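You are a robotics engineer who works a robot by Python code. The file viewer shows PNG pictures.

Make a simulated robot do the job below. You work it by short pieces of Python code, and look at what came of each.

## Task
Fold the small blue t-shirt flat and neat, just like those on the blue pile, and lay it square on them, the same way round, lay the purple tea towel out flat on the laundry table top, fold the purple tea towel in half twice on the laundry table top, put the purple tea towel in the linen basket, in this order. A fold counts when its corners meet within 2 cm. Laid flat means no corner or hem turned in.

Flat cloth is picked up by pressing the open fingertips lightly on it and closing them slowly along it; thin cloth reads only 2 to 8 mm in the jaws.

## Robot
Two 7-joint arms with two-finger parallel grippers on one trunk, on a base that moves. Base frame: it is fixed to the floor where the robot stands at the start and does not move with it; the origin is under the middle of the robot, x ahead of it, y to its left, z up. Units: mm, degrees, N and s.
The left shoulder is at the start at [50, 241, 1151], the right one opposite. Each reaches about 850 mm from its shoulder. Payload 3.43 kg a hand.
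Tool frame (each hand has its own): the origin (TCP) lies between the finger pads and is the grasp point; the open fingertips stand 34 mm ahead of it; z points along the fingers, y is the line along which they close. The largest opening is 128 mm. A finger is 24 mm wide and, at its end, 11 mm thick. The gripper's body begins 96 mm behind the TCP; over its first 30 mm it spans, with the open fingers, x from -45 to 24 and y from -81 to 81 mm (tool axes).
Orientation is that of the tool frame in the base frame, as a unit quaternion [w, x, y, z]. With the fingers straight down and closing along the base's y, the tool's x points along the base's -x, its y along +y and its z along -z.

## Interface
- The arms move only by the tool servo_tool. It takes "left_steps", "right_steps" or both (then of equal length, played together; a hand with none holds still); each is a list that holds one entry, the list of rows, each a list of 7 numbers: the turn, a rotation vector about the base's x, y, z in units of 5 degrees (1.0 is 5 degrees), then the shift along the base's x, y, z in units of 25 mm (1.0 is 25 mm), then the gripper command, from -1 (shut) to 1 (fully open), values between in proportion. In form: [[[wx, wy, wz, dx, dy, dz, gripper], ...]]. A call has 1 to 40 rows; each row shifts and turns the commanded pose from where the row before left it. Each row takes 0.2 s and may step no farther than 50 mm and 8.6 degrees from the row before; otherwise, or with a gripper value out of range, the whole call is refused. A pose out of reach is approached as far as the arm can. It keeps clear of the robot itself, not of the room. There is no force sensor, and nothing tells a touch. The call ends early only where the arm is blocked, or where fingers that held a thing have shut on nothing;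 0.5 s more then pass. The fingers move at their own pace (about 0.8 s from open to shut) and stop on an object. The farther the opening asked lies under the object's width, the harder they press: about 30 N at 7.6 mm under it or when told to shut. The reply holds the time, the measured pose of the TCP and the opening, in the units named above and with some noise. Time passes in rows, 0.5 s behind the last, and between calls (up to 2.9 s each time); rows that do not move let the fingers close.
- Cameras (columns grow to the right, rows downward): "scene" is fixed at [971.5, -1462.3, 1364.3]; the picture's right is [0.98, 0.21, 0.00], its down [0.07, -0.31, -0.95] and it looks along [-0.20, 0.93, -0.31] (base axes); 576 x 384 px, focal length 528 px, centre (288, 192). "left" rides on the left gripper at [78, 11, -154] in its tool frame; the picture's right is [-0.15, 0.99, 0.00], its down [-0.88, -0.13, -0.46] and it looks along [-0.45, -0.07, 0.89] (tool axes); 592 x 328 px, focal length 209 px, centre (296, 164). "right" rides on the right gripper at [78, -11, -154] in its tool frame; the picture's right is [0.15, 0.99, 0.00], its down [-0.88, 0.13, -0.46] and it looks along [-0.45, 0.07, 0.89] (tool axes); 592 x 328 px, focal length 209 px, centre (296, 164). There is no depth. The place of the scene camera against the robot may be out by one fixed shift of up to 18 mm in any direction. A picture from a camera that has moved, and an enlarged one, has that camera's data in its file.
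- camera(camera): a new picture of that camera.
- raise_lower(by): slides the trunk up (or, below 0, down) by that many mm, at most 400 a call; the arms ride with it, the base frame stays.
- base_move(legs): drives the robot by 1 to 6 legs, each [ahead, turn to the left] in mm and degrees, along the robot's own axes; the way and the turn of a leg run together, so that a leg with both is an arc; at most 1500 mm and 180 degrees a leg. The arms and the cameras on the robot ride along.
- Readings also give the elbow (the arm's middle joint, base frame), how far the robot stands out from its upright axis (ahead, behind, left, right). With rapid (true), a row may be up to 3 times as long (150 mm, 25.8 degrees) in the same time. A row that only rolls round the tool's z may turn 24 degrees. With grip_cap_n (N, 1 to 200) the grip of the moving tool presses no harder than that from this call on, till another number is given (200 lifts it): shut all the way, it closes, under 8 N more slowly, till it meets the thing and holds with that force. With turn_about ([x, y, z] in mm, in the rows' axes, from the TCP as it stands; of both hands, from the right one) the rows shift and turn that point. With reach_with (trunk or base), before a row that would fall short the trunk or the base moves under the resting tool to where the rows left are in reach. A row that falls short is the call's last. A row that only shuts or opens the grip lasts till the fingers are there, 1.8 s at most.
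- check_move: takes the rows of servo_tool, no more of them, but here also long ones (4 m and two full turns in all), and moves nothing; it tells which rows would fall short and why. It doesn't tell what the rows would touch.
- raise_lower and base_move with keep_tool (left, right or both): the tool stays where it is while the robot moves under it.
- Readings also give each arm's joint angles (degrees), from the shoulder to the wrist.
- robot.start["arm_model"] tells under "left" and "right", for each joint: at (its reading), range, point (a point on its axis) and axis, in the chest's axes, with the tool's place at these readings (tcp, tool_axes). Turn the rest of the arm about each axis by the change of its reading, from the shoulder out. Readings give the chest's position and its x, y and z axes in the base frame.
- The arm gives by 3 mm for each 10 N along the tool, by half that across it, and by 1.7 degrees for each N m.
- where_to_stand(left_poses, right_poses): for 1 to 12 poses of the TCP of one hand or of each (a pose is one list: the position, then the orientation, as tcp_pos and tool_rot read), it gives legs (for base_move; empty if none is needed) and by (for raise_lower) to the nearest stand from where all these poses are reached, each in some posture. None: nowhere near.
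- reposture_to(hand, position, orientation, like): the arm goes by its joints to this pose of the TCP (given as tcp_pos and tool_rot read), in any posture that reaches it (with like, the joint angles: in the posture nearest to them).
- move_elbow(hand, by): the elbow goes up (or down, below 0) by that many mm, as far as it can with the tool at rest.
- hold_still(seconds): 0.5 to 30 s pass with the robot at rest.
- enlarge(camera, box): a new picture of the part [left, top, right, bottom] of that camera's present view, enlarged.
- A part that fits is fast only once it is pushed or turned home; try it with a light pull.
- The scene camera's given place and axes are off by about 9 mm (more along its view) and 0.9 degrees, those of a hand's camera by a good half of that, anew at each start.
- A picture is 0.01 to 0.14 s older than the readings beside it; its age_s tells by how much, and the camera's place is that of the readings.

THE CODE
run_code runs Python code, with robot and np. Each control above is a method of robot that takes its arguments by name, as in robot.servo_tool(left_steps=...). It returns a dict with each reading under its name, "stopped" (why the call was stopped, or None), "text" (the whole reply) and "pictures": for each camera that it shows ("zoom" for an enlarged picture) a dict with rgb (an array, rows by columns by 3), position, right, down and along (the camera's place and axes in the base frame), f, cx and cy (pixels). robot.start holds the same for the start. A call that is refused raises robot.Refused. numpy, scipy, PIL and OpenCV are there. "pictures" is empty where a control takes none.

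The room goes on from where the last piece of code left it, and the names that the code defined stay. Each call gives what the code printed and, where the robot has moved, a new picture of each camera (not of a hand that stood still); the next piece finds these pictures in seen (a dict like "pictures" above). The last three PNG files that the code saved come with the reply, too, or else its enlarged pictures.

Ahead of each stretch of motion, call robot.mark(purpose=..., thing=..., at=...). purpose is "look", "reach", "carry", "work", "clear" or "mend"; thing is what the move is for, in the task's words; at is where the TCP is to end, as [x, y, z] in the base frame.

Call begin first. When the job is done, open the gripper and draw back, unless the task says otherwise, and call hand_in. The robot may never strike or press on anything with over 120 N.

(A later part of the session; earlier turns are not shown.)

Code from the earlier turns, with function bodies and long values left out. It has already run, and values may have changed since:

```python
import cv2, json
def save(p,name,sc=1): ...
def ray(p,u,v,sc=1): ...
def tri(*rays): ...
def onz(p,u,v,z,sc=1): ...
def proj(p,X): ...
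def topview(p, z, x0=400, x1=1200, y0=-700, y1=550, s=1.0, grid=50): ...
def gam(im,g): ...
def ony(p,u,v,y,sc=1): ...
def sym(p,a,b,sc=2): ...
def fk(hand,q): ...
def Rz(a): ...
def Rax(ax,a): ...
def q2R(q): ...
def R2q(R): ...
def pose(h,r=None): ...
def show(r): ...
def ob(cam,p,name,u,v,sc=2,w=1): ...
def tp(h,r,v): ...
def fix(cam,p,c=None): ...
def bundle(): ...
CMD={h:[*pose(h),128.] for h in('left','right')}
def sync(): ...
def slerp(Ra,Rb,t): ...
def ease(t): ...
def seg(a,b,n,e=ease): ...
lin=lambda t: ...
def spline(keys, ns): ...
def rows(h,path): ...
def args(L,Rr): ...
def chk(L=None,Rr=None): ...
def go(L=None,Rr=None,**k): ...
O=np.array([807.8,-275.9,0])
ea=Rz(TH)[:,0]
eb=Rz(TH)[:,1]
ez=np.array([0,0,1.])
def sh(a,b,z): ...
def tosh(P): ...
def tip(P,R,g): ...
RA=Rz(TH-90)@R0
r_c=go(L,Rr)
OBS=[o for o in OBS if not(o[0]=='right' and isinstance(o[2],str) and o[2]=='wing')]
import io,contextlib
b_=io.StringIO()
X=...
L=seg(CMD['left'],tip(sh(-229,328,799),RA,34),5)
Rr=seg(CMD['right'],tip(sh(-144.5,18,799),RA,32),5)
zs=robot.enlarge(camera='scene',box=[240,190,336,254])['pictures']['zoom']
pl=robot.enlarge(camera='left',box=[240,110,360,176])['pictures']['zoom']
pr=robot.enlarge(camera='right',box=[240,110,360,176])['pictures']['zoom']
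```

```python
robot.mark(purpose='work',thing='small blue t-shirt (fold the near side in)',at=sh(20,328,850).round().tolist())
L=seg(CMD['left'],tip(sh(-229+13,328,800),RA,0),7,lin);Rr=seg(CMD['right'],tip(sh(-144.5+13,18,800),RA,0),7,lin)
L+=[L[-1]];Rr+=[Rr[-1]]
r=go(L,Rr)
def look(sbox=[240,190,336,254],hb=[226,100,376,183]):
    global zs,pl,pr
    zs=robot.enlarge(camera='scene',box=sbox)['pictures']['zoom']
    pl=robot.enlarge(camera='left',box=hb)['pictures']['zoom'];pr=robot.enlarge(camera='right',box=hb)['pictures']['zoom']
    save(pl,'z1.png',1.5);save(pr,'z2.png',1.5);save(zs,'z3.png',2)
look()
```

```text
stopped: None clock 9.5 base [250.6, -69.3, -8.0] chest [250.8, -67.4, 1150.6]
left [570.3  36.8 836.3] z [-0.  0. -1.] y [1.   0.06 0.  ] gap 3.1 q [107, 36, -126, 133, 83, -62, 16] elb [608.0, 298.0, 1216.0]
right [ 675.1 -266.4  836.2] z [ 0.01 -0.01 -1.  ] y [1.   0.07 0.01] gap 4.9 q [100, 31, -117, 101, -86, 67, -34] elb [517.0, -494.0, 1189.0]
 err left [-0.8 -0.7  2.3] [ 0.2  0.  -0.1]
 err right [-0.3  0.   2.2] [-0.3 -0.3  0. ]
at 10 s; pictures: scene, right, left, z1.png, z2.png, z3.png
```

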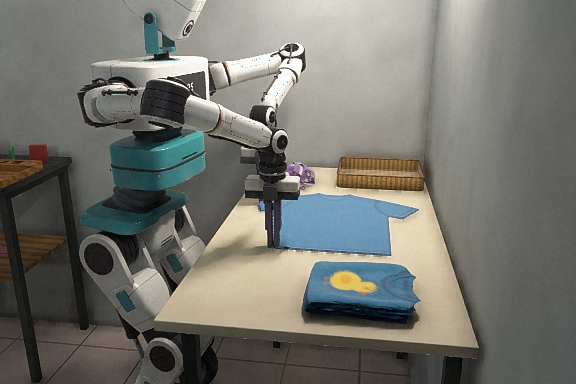

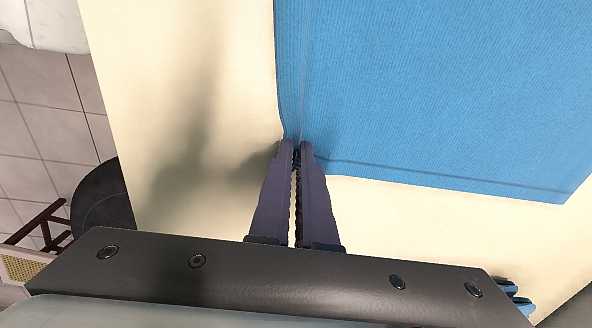

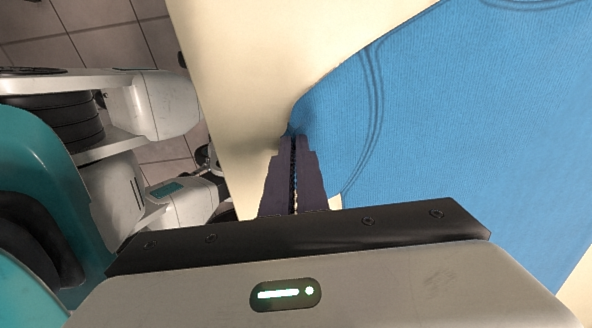

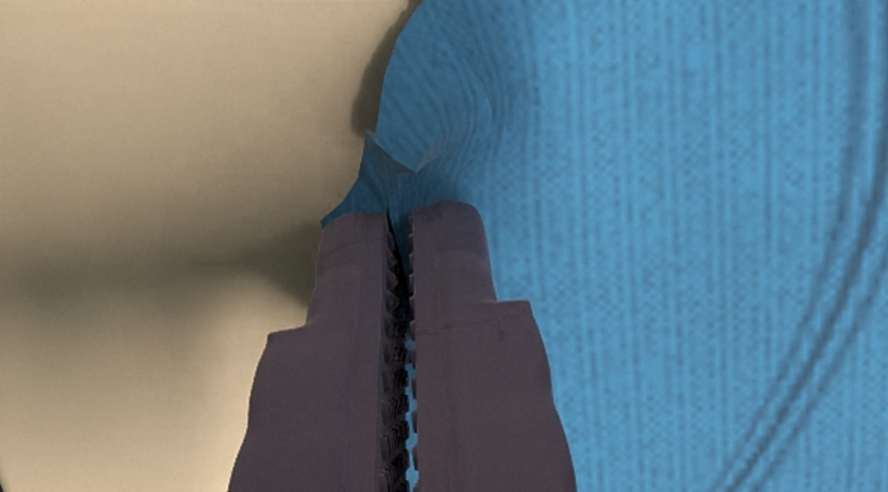

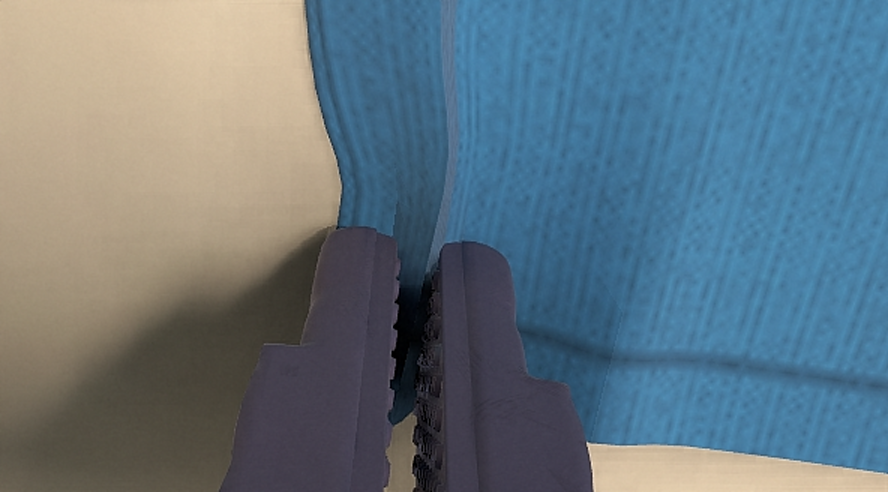

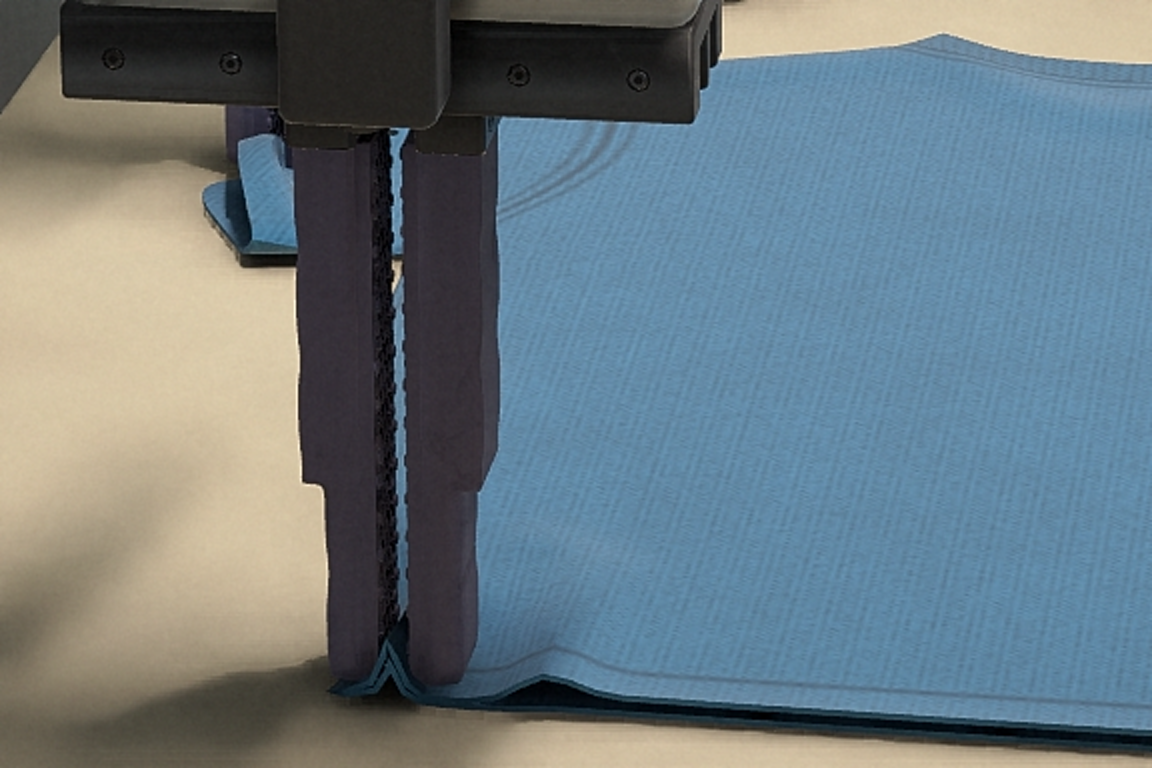

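```python
def shtop(cam,p,z=802,a0=-300,a1=300,b0=-60,b1=500,s=1.8,grid=20):
    p=fix(cam,p)
    aa=a0+np.arange(int((a1-a0)*s))/s;bb=b1-np.arange(int((b1-b0)*s))/s
    A,B=np.meshgrid(aa,bb);P=O+A[...,None]*ea+B[...,None]*eb+z*ez
    uv=proj(p,P).astype(np.float32)-0.5
    im=cv2.remap(p['rgb'],uv[...,0],uv[...,1],cv2.INTER_CUBIC);im[((P-p['position'])@p['along'])<=0]=0
    ov=im.copy()
    for a in range(int(np.ceil(a0/grid))*grid,int(a1)+1,grid):
        c=int((a-a0)*s);cv2.line(ov,(c,0),(c,im.shape[0]),(255,255,255) if a%100 else (255,0,0),1)
    for b in range(int(np.ceil(b0/grid))*grid,int(b1)+1,grid):
        c=int((b1-b)*s);cv2.line(ov,(0,c),(im.shape[1],c),(255,255,255) if b%100 else (255,0,0),1)
    im=cv2.addWeighted(im,0.78,ov,0.22,0)
    for a in range(int(np.ceil(a0/100))*100,int(a1)+1,100): cv2.putText(im,str(a),(int((a-a0)*s)+2,12),0,0.45,(255,255,0),1)
    for b in range(int(np.ceil(b0/100))*100,int(b1)+1,100): cv2.putText(im,str(b),(2,int((b1-b)*s)-2),0,0.45,(255,255,0),1)
    return im
def sp(cam,p,u,v,z=801.5,sc=1): return tosh(onz(fix(cam,p),u,v,z,sc))
print(sp('right',seen['right'],563,204),sp('scene',zs,944,35,sc=2))
def arc(a_h,r0,r1,b,z0,z1,hgt,tilt,n,sgn=1,Rb=None,e=ease):
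    # fingertips swing about the line a=a_h; sgn=+1: from -a to +a
    out=[]
    for i in range(1,n+1):
        t=e(i/n);th=np.pi*t;rr=r0+(r1-r0)*t
        P=sh(a_h-sgn*rr*np.cos(th),b,z0+(z1-z0)*t+hgt*np.sin(th))
        out.append(tip(P,Rax(eb,sgn*tilt*t)@(RA if Rb is None else Rb),0))
    return out
L=arc(-101,115,113,328,803,822,92,18,14);Rr=arc(-104,27.5,34,18,803,822,26,22,14)
print(L[-1],Rr[-1]);chk(L,Rr)
```

```text
[159.3  -2.2 801.5] [-57.5 446.8 801.5]
(array([809.0930684 ,  52.86872421, 854.33592155]), array([[-6.45323083e-02,  9.49074151e-01, -3.08372885e-01],
       [ 9.97915618e-01,  6.13738723e-02, -1.99415799e-02],
       [ 2.98307123e-17, -3.09016994e-01, -9.51056516e-01]]), 0) (array([ 749.49440136, -261.63285669,  853.52425106]), array([[-6.45323083e-02,  9.25251249e-01, -3.73825770e-01],
       [ 9.97915618e-01,  5.98333143e-02, -2.41742282e-02],
       [ 3.32743628e-17, -3.74606593e-01, -9.27183855e-01]]), 0)
left_steps 14 max step 32.8 max turn 1.6
right_steps 14 max step 9.8 max turn 2.0
every row is in reach
at 12 s; pictures: scene
```

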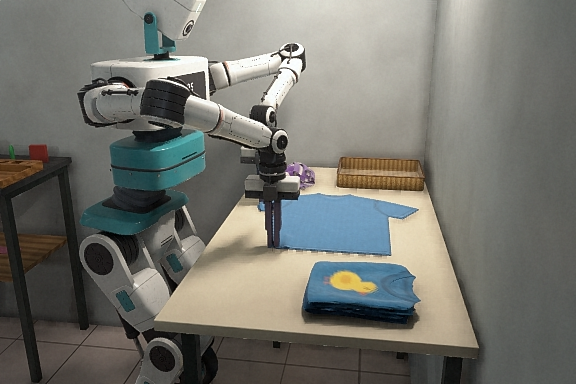

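```python
r=go(L,Rr)
look(sbox=[262,180,382,260],hb=[146,40,446,206])
```

```text
stopped: None clock 15.7 base [250.6, -69.3, -8.0] chest [251.7, -67.6, 1151.2]
left [809.5  52.9 853.9] z [-0.3  -0.02 -0.95] y [ 0.95  0.06 -0.31] gap 2.7 q [93, 22, -114, 55, 118, -87, -50] elb [641.0, 220.0, 1160.0]
right [ 749.3 -262.   853.2] z [-0.37 -0.02 -0.93] y [ 0.93  0.06 -0.37] gap 4.9 q [90, 7, -112, 46, -66, 95, -66] elb [571.0, -378.0, 1145.0]
 err left [ 0.4  0.  -0.4] [-0.2 -0.3  0.1]
 err right [-0.2 -0.4 -0.3] [-0.1 -0.4 -0.2]
at 16 s; pictures: scene, right, left, z1.png, z2.png, z3.png
```

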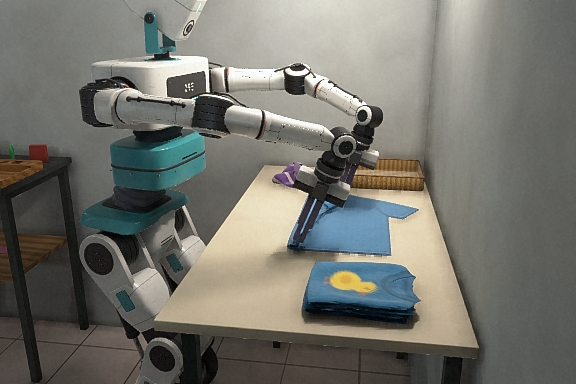

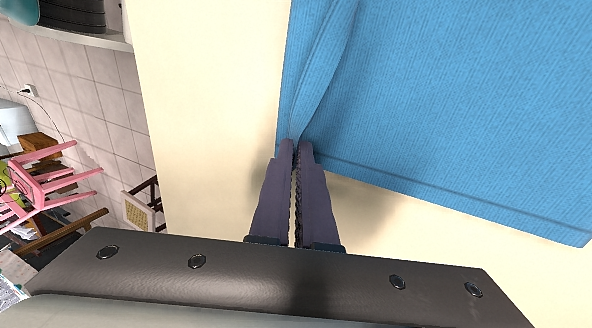

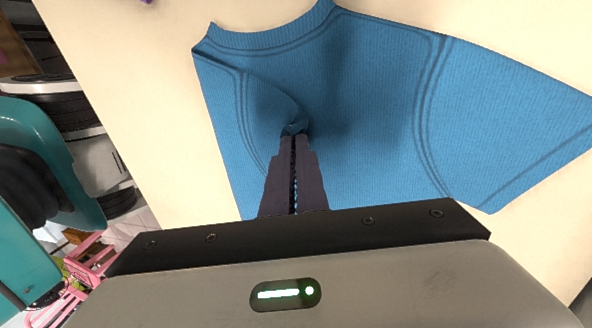

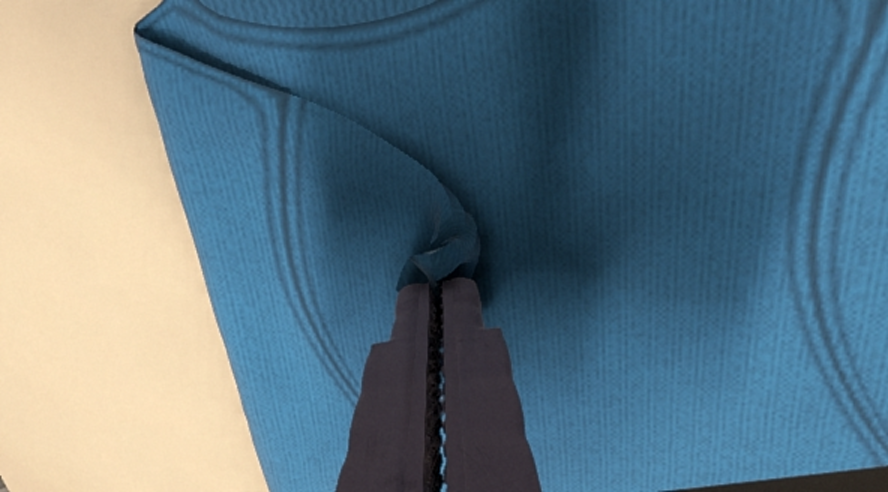

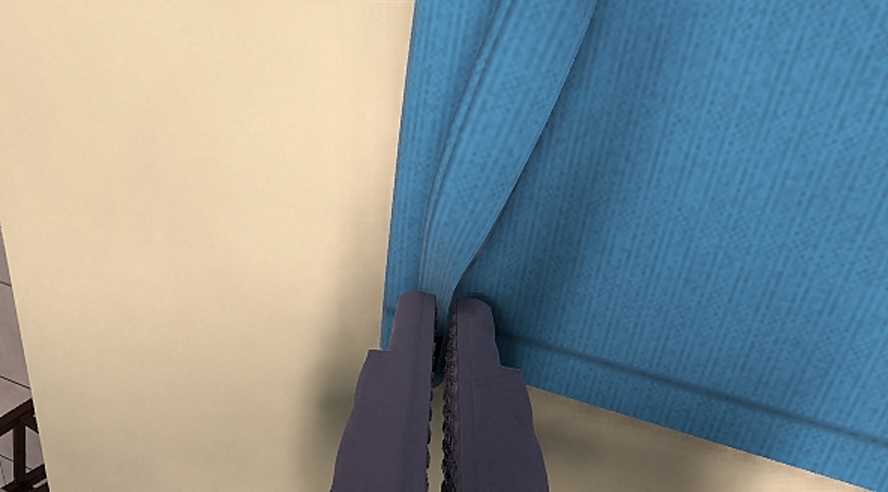

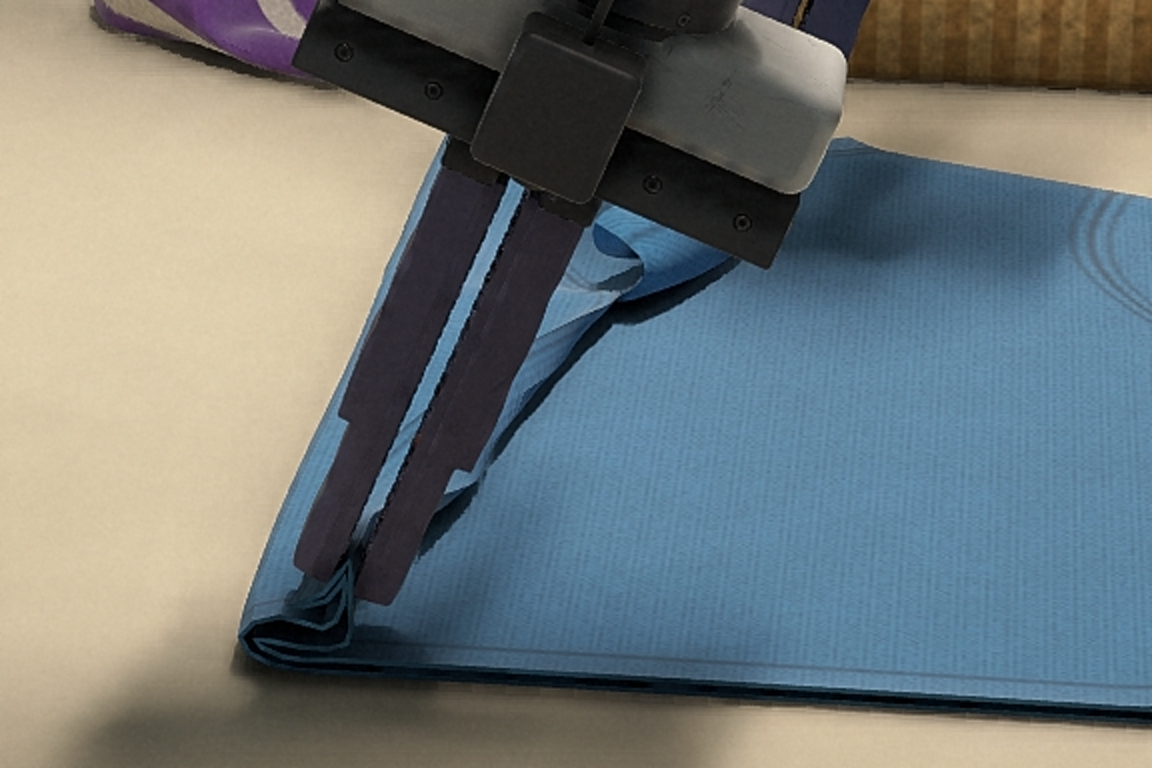

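```python
pl=robot.camera(camera='left')['pictures']['left'];pr=robot.camera(camera='right')['pictures']['right']
save(shtop('left',pl,806,a0=-160,a1=280,b0=200,b1=480,s=2.4),'z1.png');save(shtop('right',pr,806,a0=-160,a1=200,b0=-40,b1=240,s=2.6),'z2.png')
zr_=robot.enlarge(camera='right',box=[200,0,440,133])['pictures']['zoom'];save(zr_,'z3.png',1.8)
```

```text
at 18 s; pictures: z1.png, z2.png, z3.png
```

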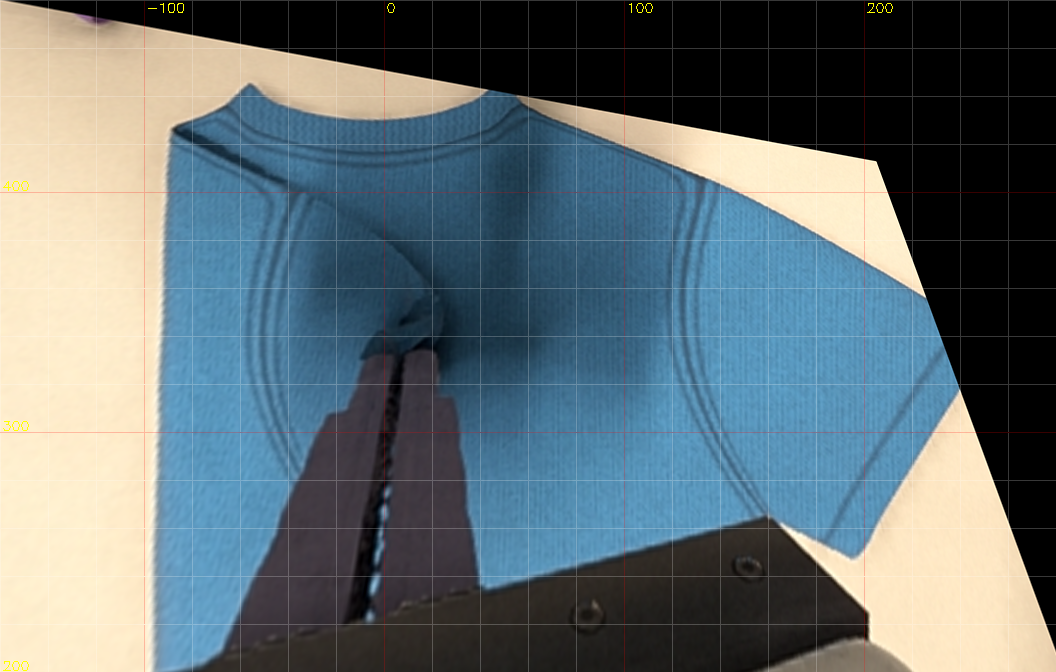

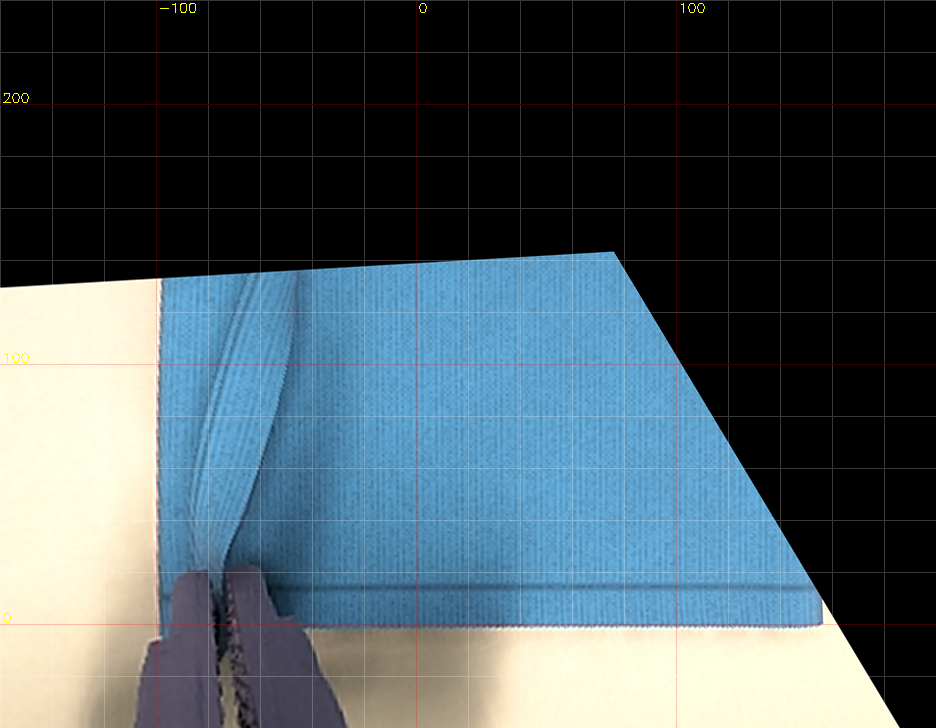

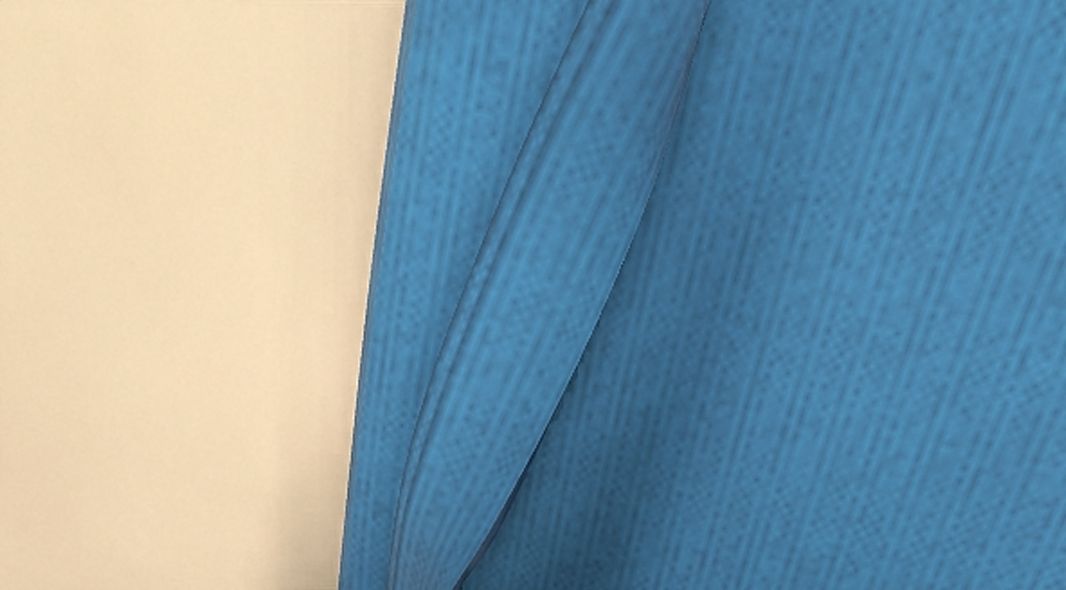

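```python
robot.mark(purpose='clear',thing='small blue t-shirt',at=sh(35,328,856).round().tolist())
L=seg(CMD['left'],tip(sh(36,328,822),Rax(eb,4)@RA,56),5,lin);Rr=seg(CMD['right'],tip(sh(-44,18,822),Rax(eb,4)@RA,56),5,lin)
r=go(L,Rr)
look(sbox=[262,180,382,260],hb=[146,40,446,206])
```

```text
stopped: None clock 19.6 base [250.6, -69.3, -8.0] chest [251.7, -67.5, 1150.0]
left [825.7  53.3 856.1] z [-0.07 -0.   -1.  ] y [ 0.99  0.07 -0.07] gap 55.6 q [99, 27, -118, 70, 110, -73, -41] elb [633.0, 247.0, 1186.0]
right [ 765.7 -261.2  855. ] z [-0.06 -0.01 -1.  ] y [ 1.    0.06 -0.07] gap 56.3 q [97, 18, -114, 71, -74, 75, -53] elb [552.0, -433.0, 1180.0]
 err left [ 0.8 -0.6  0.2] [0.  0.3 0.1]
 err right [ 0.6 -0.6 -0.9] [-0.2 -0.3 -0. ]
at 20 s; pictures: scene, right, left, z1.png, z2.png, z3.png
```

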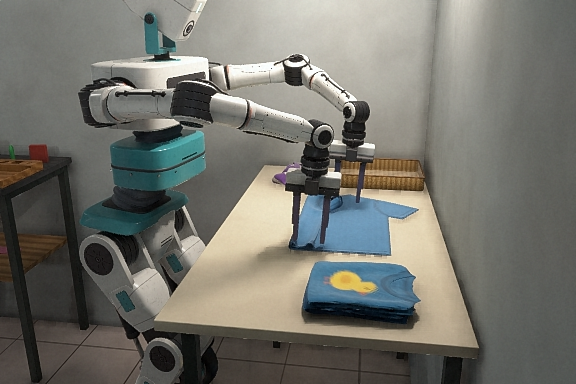

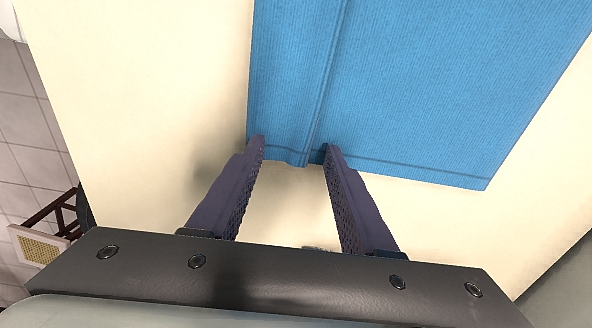

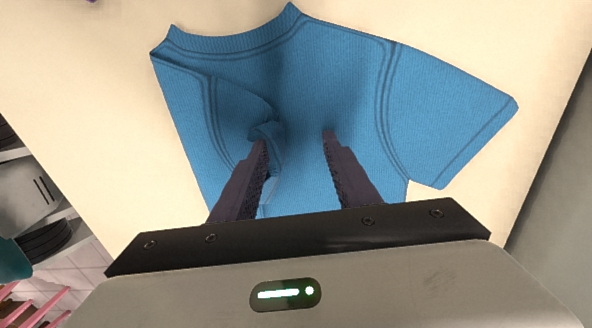

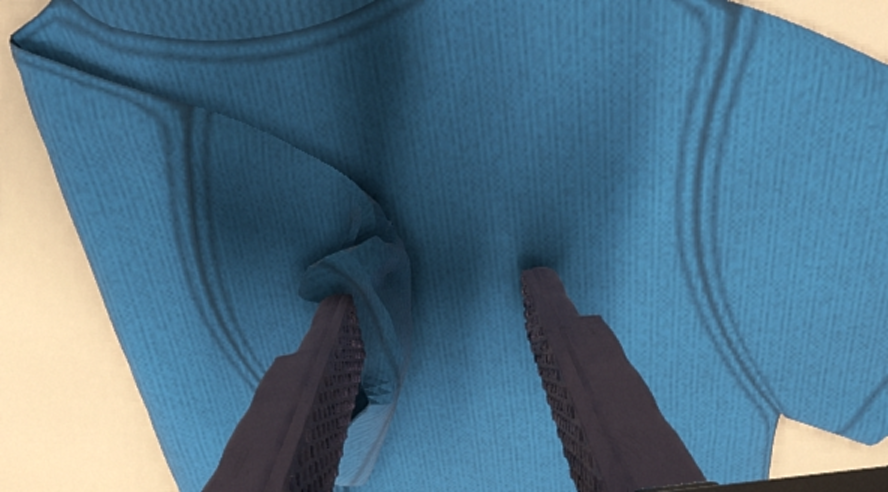

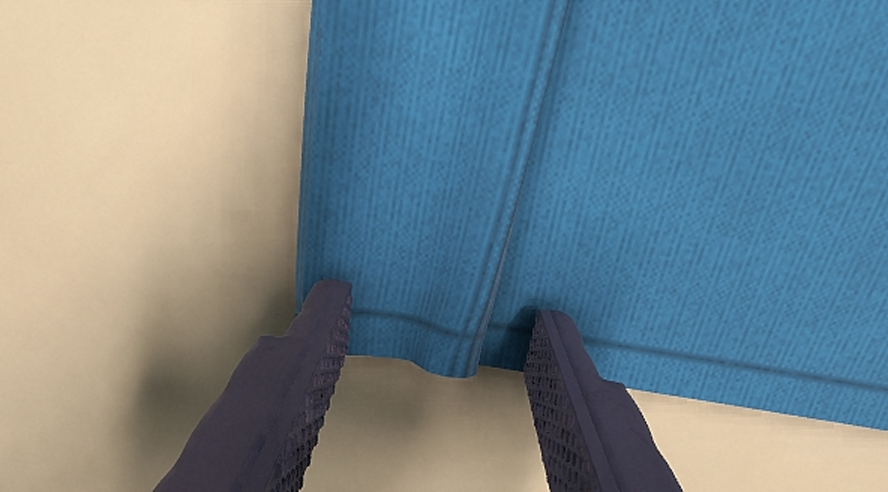

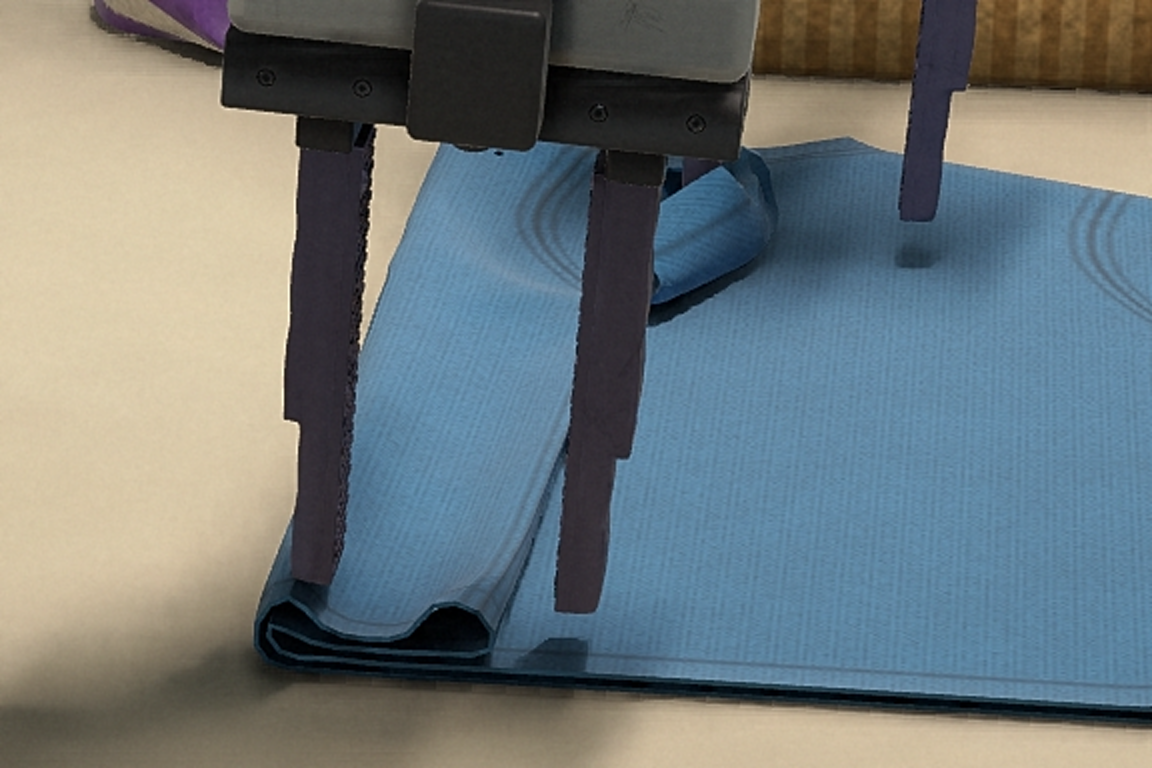

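```python
L=spline([CMD['left'],tip(sh(80,328,820),RA,56),tip(sh(100,328,870),RA,44)],[5,4])
Rr=spline([CMD['right'],tip(sh(-30,18,850),RA,50),tip(sh(30,18,875),RA,34)],[4,5])
t=chk(L,Rr)
if 'every row' in t:
    r=go(L,Rr)
    look(sbox=[262,180,382,260],hb=[96,20,456,220])
```

```text
left_steps 9 max step 18.5 max turn 0.8
right_steps 9 max step 16.9 max turn 1.0
every row is in reach
stopped: None clock 22.0 base [250.6, -69.3, -8.0] chest [251.8, -67.5, 1150.7]
left [886.4  57.4 904.1] z [-0.  0. -1.] y [ 1.    0.06 -0.  ] gap 43.7 q [100, 21, -116, 54, 111, -78, -50] elb [638.0, 217.0, 1194.0]
right [ 837.  -256.2  908.5] z [ 0.   -0.01 -1.  ] y [ 1.    0.06 -0.  ] gap 34.4 q [98, 8, -110, 48, -72, 81, -64] elb [568.0, -383.0, 1185.0]
 err left [-0.  -0.5  0.1] [0.1 0.1 0. ]
 err right [ 0.4 -0.2 -0.5] [-0.3 -0.  -0.1]
at 23 s; pictures: scene, right, left, z1.png, z2.png, z3.png
```

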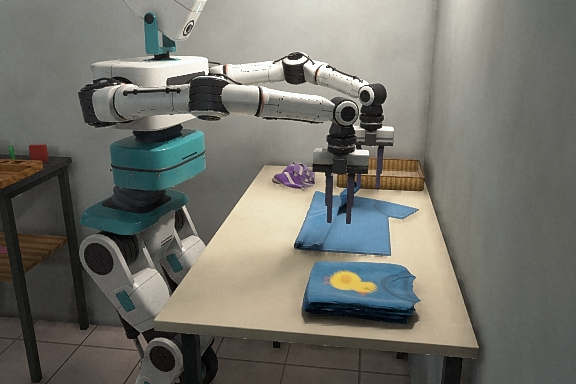

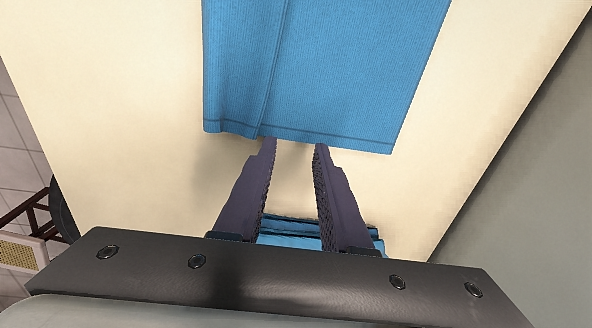

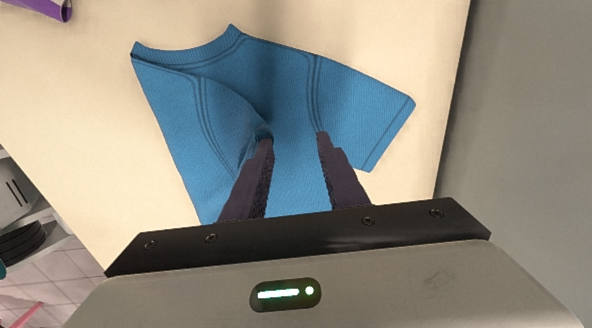

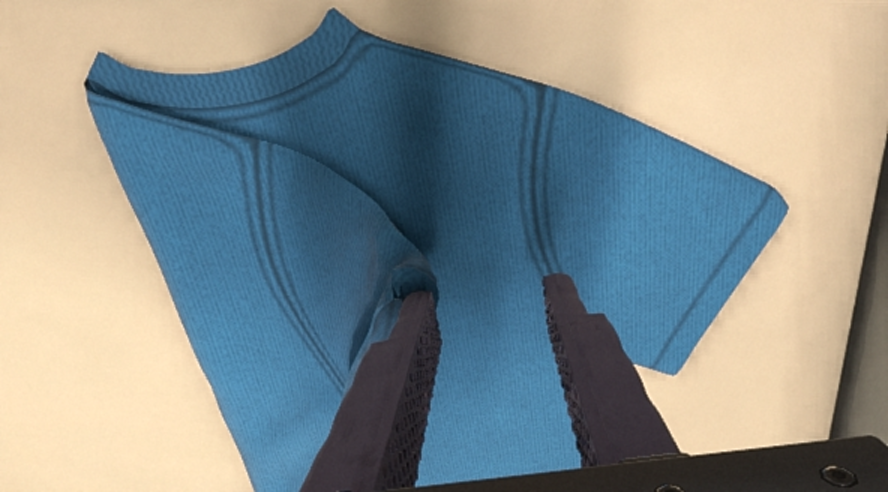

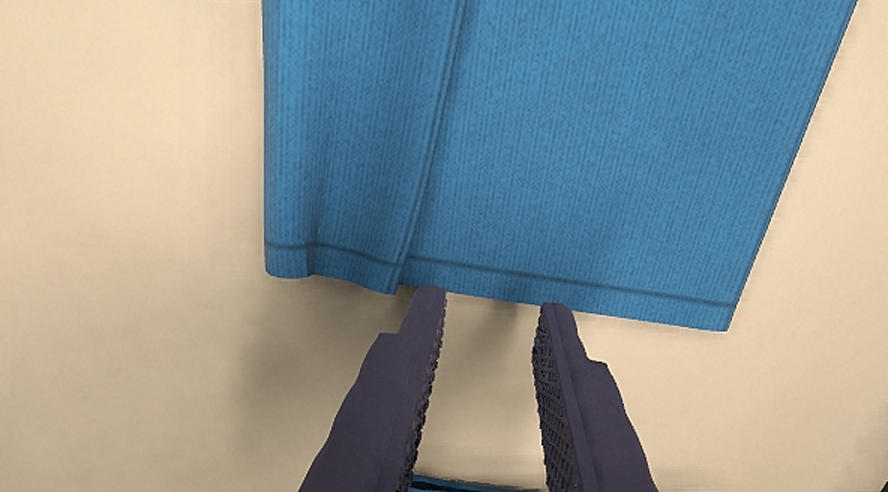

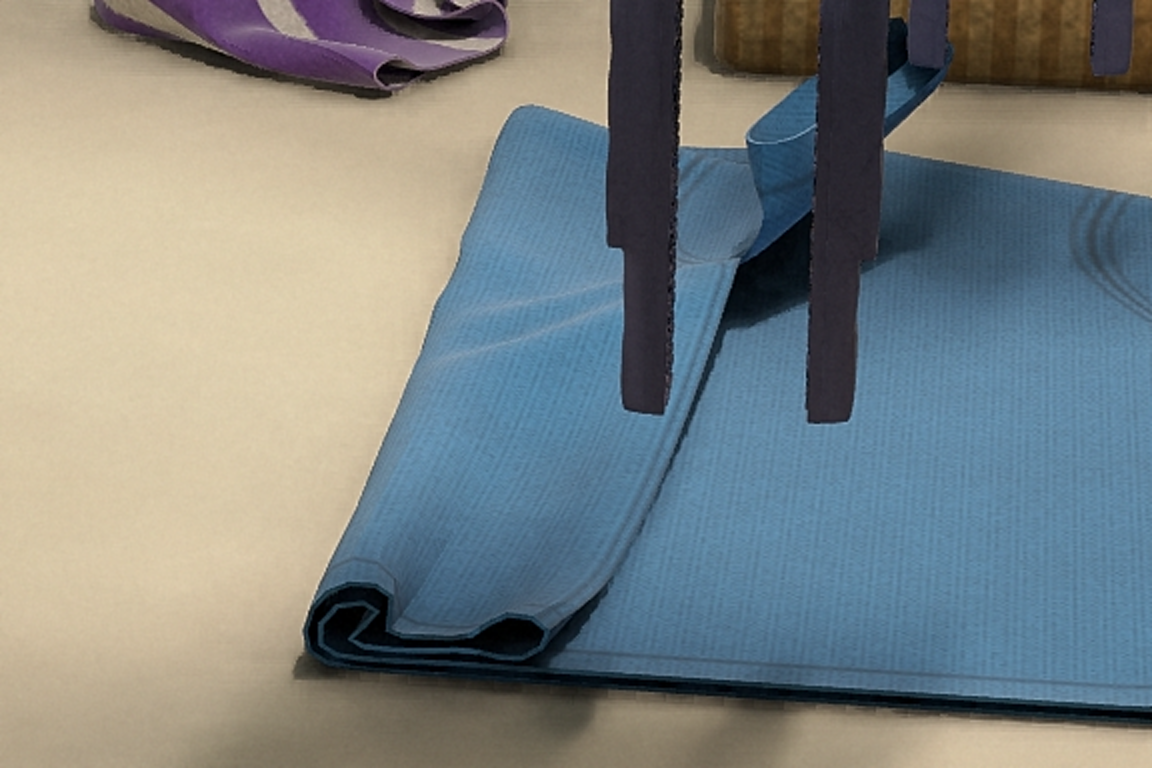

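```python
zs=robot.enlarge(camera='scene',box=[325,172,385,212])['pictures']['zoom']
pl_=robot.enlarge(camera='left',box=[215,105,315,160])['pictures']['zoom']
save(gam(zs['rgb'],.6),'z1.png',2);save(gam(pl_['rgb'],.6),'z2.png',1.8)
a=shtop('left',seen['left'],806,a0=-160,a1=280,b0=200,b1=480,s=2.2);b=shtop('right',seen['right'],806,a0=-160,a1=280,b0=-20,b1=200,s=2.2)
save(np.vstack([a,b]),'z3.png')
```

```text
at 24 s; pictures: z1.png, z2.png, z3.png
```

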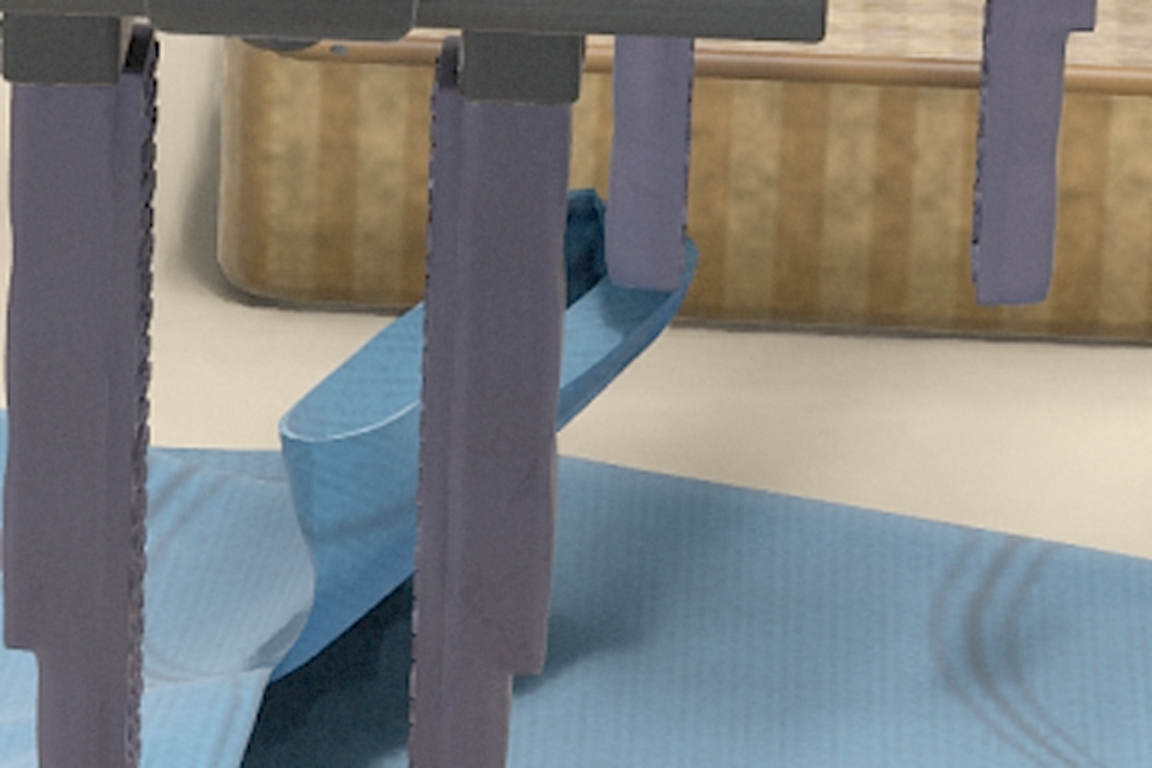

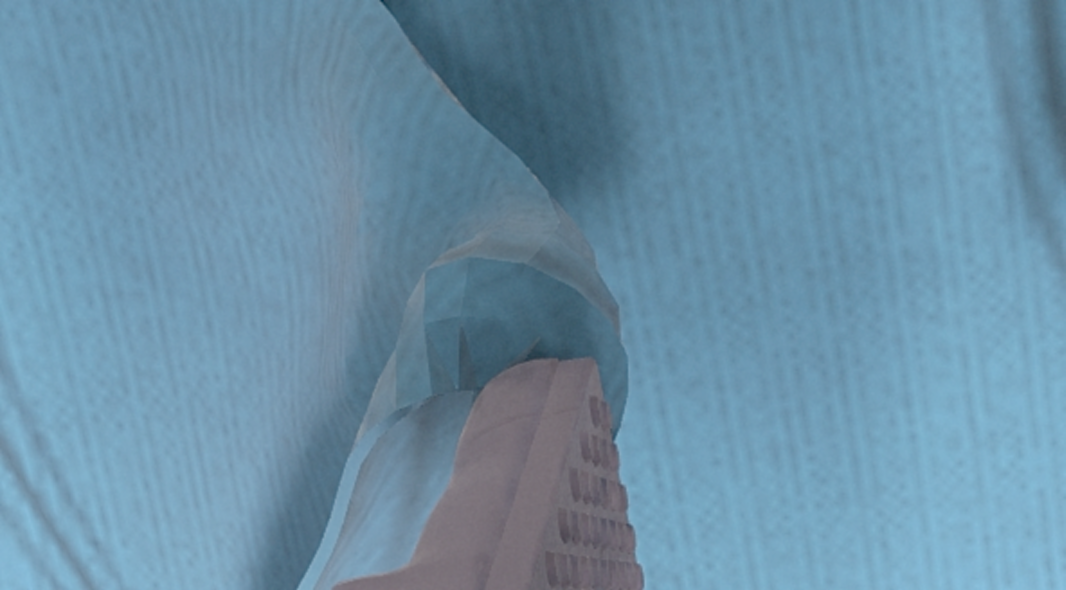

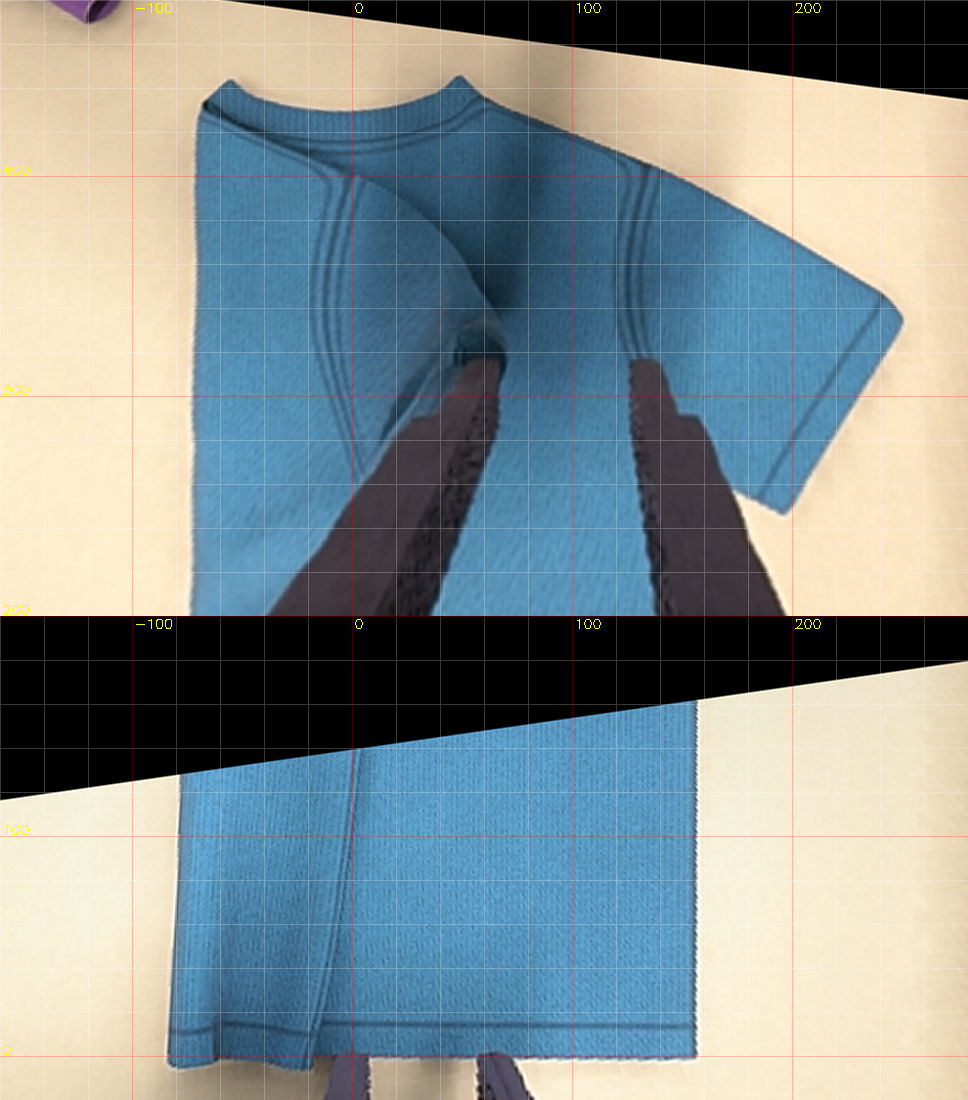

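```python
robot.mark(purpose='mend',thing='small blue t-shirt (near flap pulled too far)',at=sh(-45,16,840).round().tolist())
Rr=spline([CMD['right'],tip(sh(-26,16,835),RA,38),tip(sh(-27,16,806),RA,38)],[4,3])
L=seg(CMD['left'],tip(sh(78.5,328,870),RA,0),7,lin)
r=go(L,Rr)
look(sbox=[282,172,402,262])
```

```text
stopped: None clock 25.8 base [250.6, -69.3, -8.0] chest [251.5, -67.4, 1150.7]
left [865.5  56.2 903.9] z [ 0. -0. -1.] y [ 1.    0.06 -0.  ] gap 0.0 q [102, 25, -116, 63, 110, -77, -45] elb [633.0, 237.0, 1201.0]
right [ 780.4 -261.8  840.2] z [ 0.01 -0.   -1.  ] y [1.   0.06 0.01] gap 38.2 q [95, 18, -114, 71, -78, 71, -52] elb [552.0, -435.0, 1170.0]
 err left [ 0.5 -0.3 -0.1] [-0.2 -0.   0. ]
 err right [ 0.6 -0.1  0.2] [-0.2 -0.3 -0.1]
at 26 s; pictures: scene, right, left, z1.png, z2.png, z3.png
```

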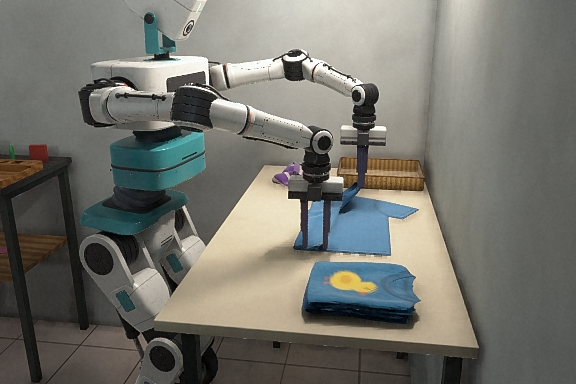

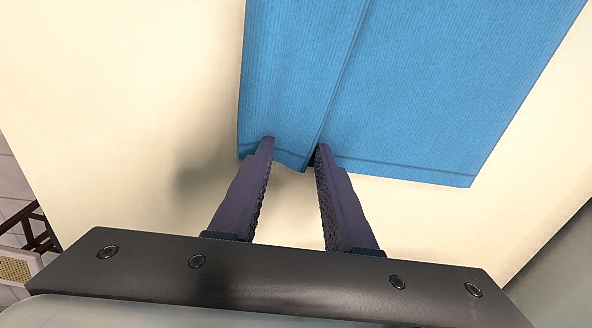

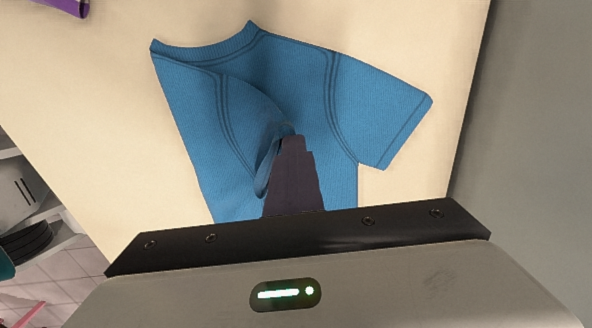

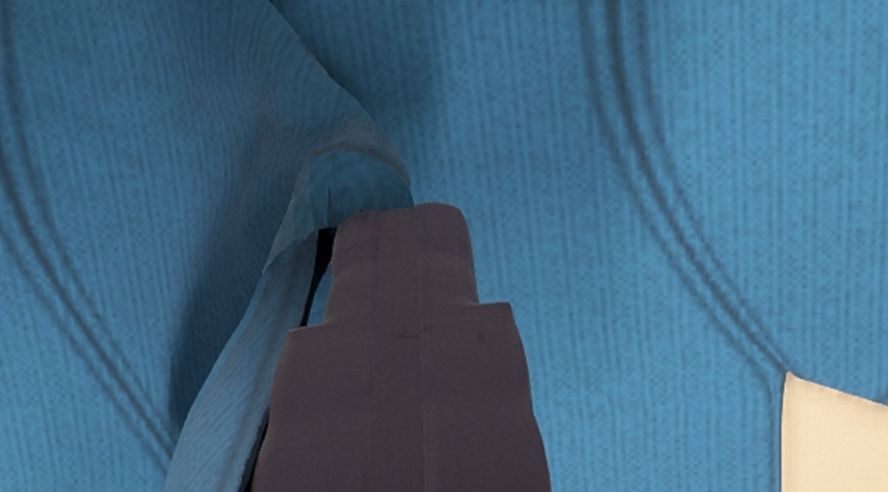

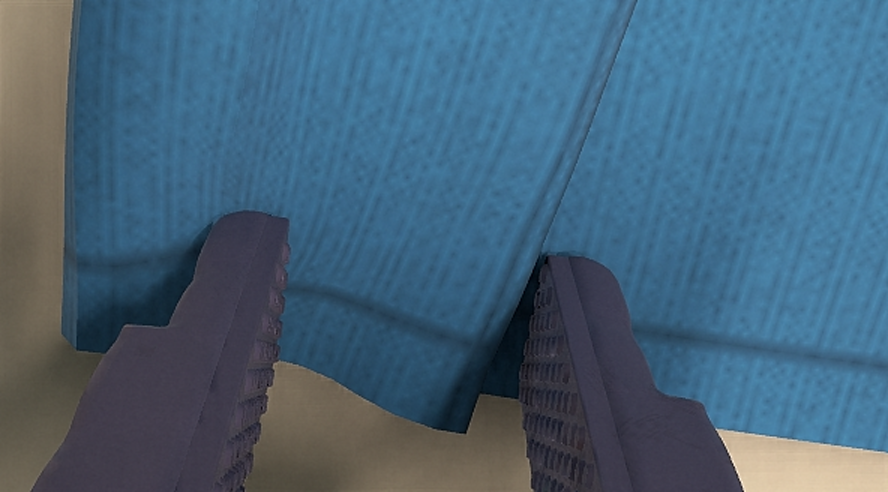

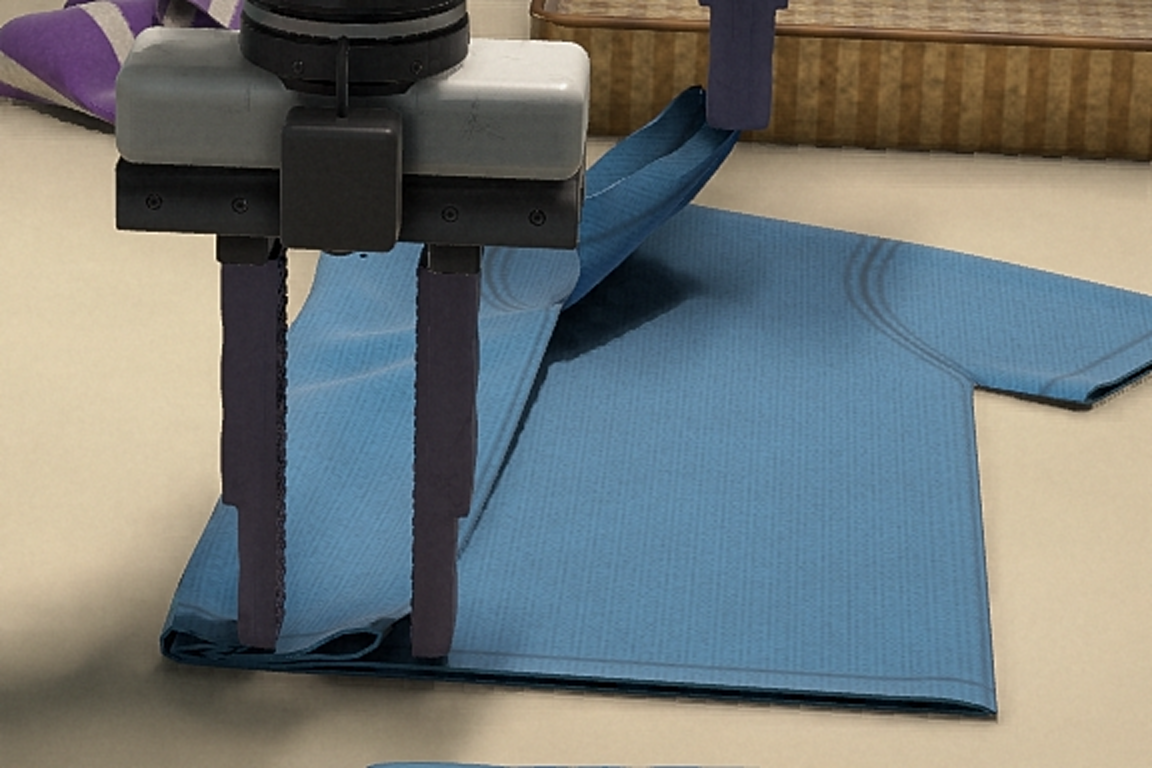

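```python
Rr=seg(CMD['right'],tip(sh(-44.5,16,805.5),RA,0),6,lin);Rr+=[Rr[-1]]
r=go(None,Rr)
look(sbox=[282,222,342,262])
```

```text
stopped: None clock 28.9 base [250.7, -69.3, -8.0] chest [251.6, -67.5, 1150.5]
left [865.3  56.1 903.9] z [-0. -0. -1.] y [ 1.    0.06 -0.  ] gap 0.0 q [102, 25, -116, 63, 110, -77, -45] elb [633.0, 237.0, 1201.0]
right [ 763.6 -263.   840. ] z [ 0.01 -0.01 -1.  ] y [1.   0.07 0.01] gap 3.2 q [97, 20, -116, 77, -78, 69, -49] elb [547.0, -444.9, 1179.0]
 err right [ 1.2 -0.2  0.5] [-0.3 -0.3  0. ]
at 29 s; pictures: scene, right, z1.png, z2.png, z3.png
```

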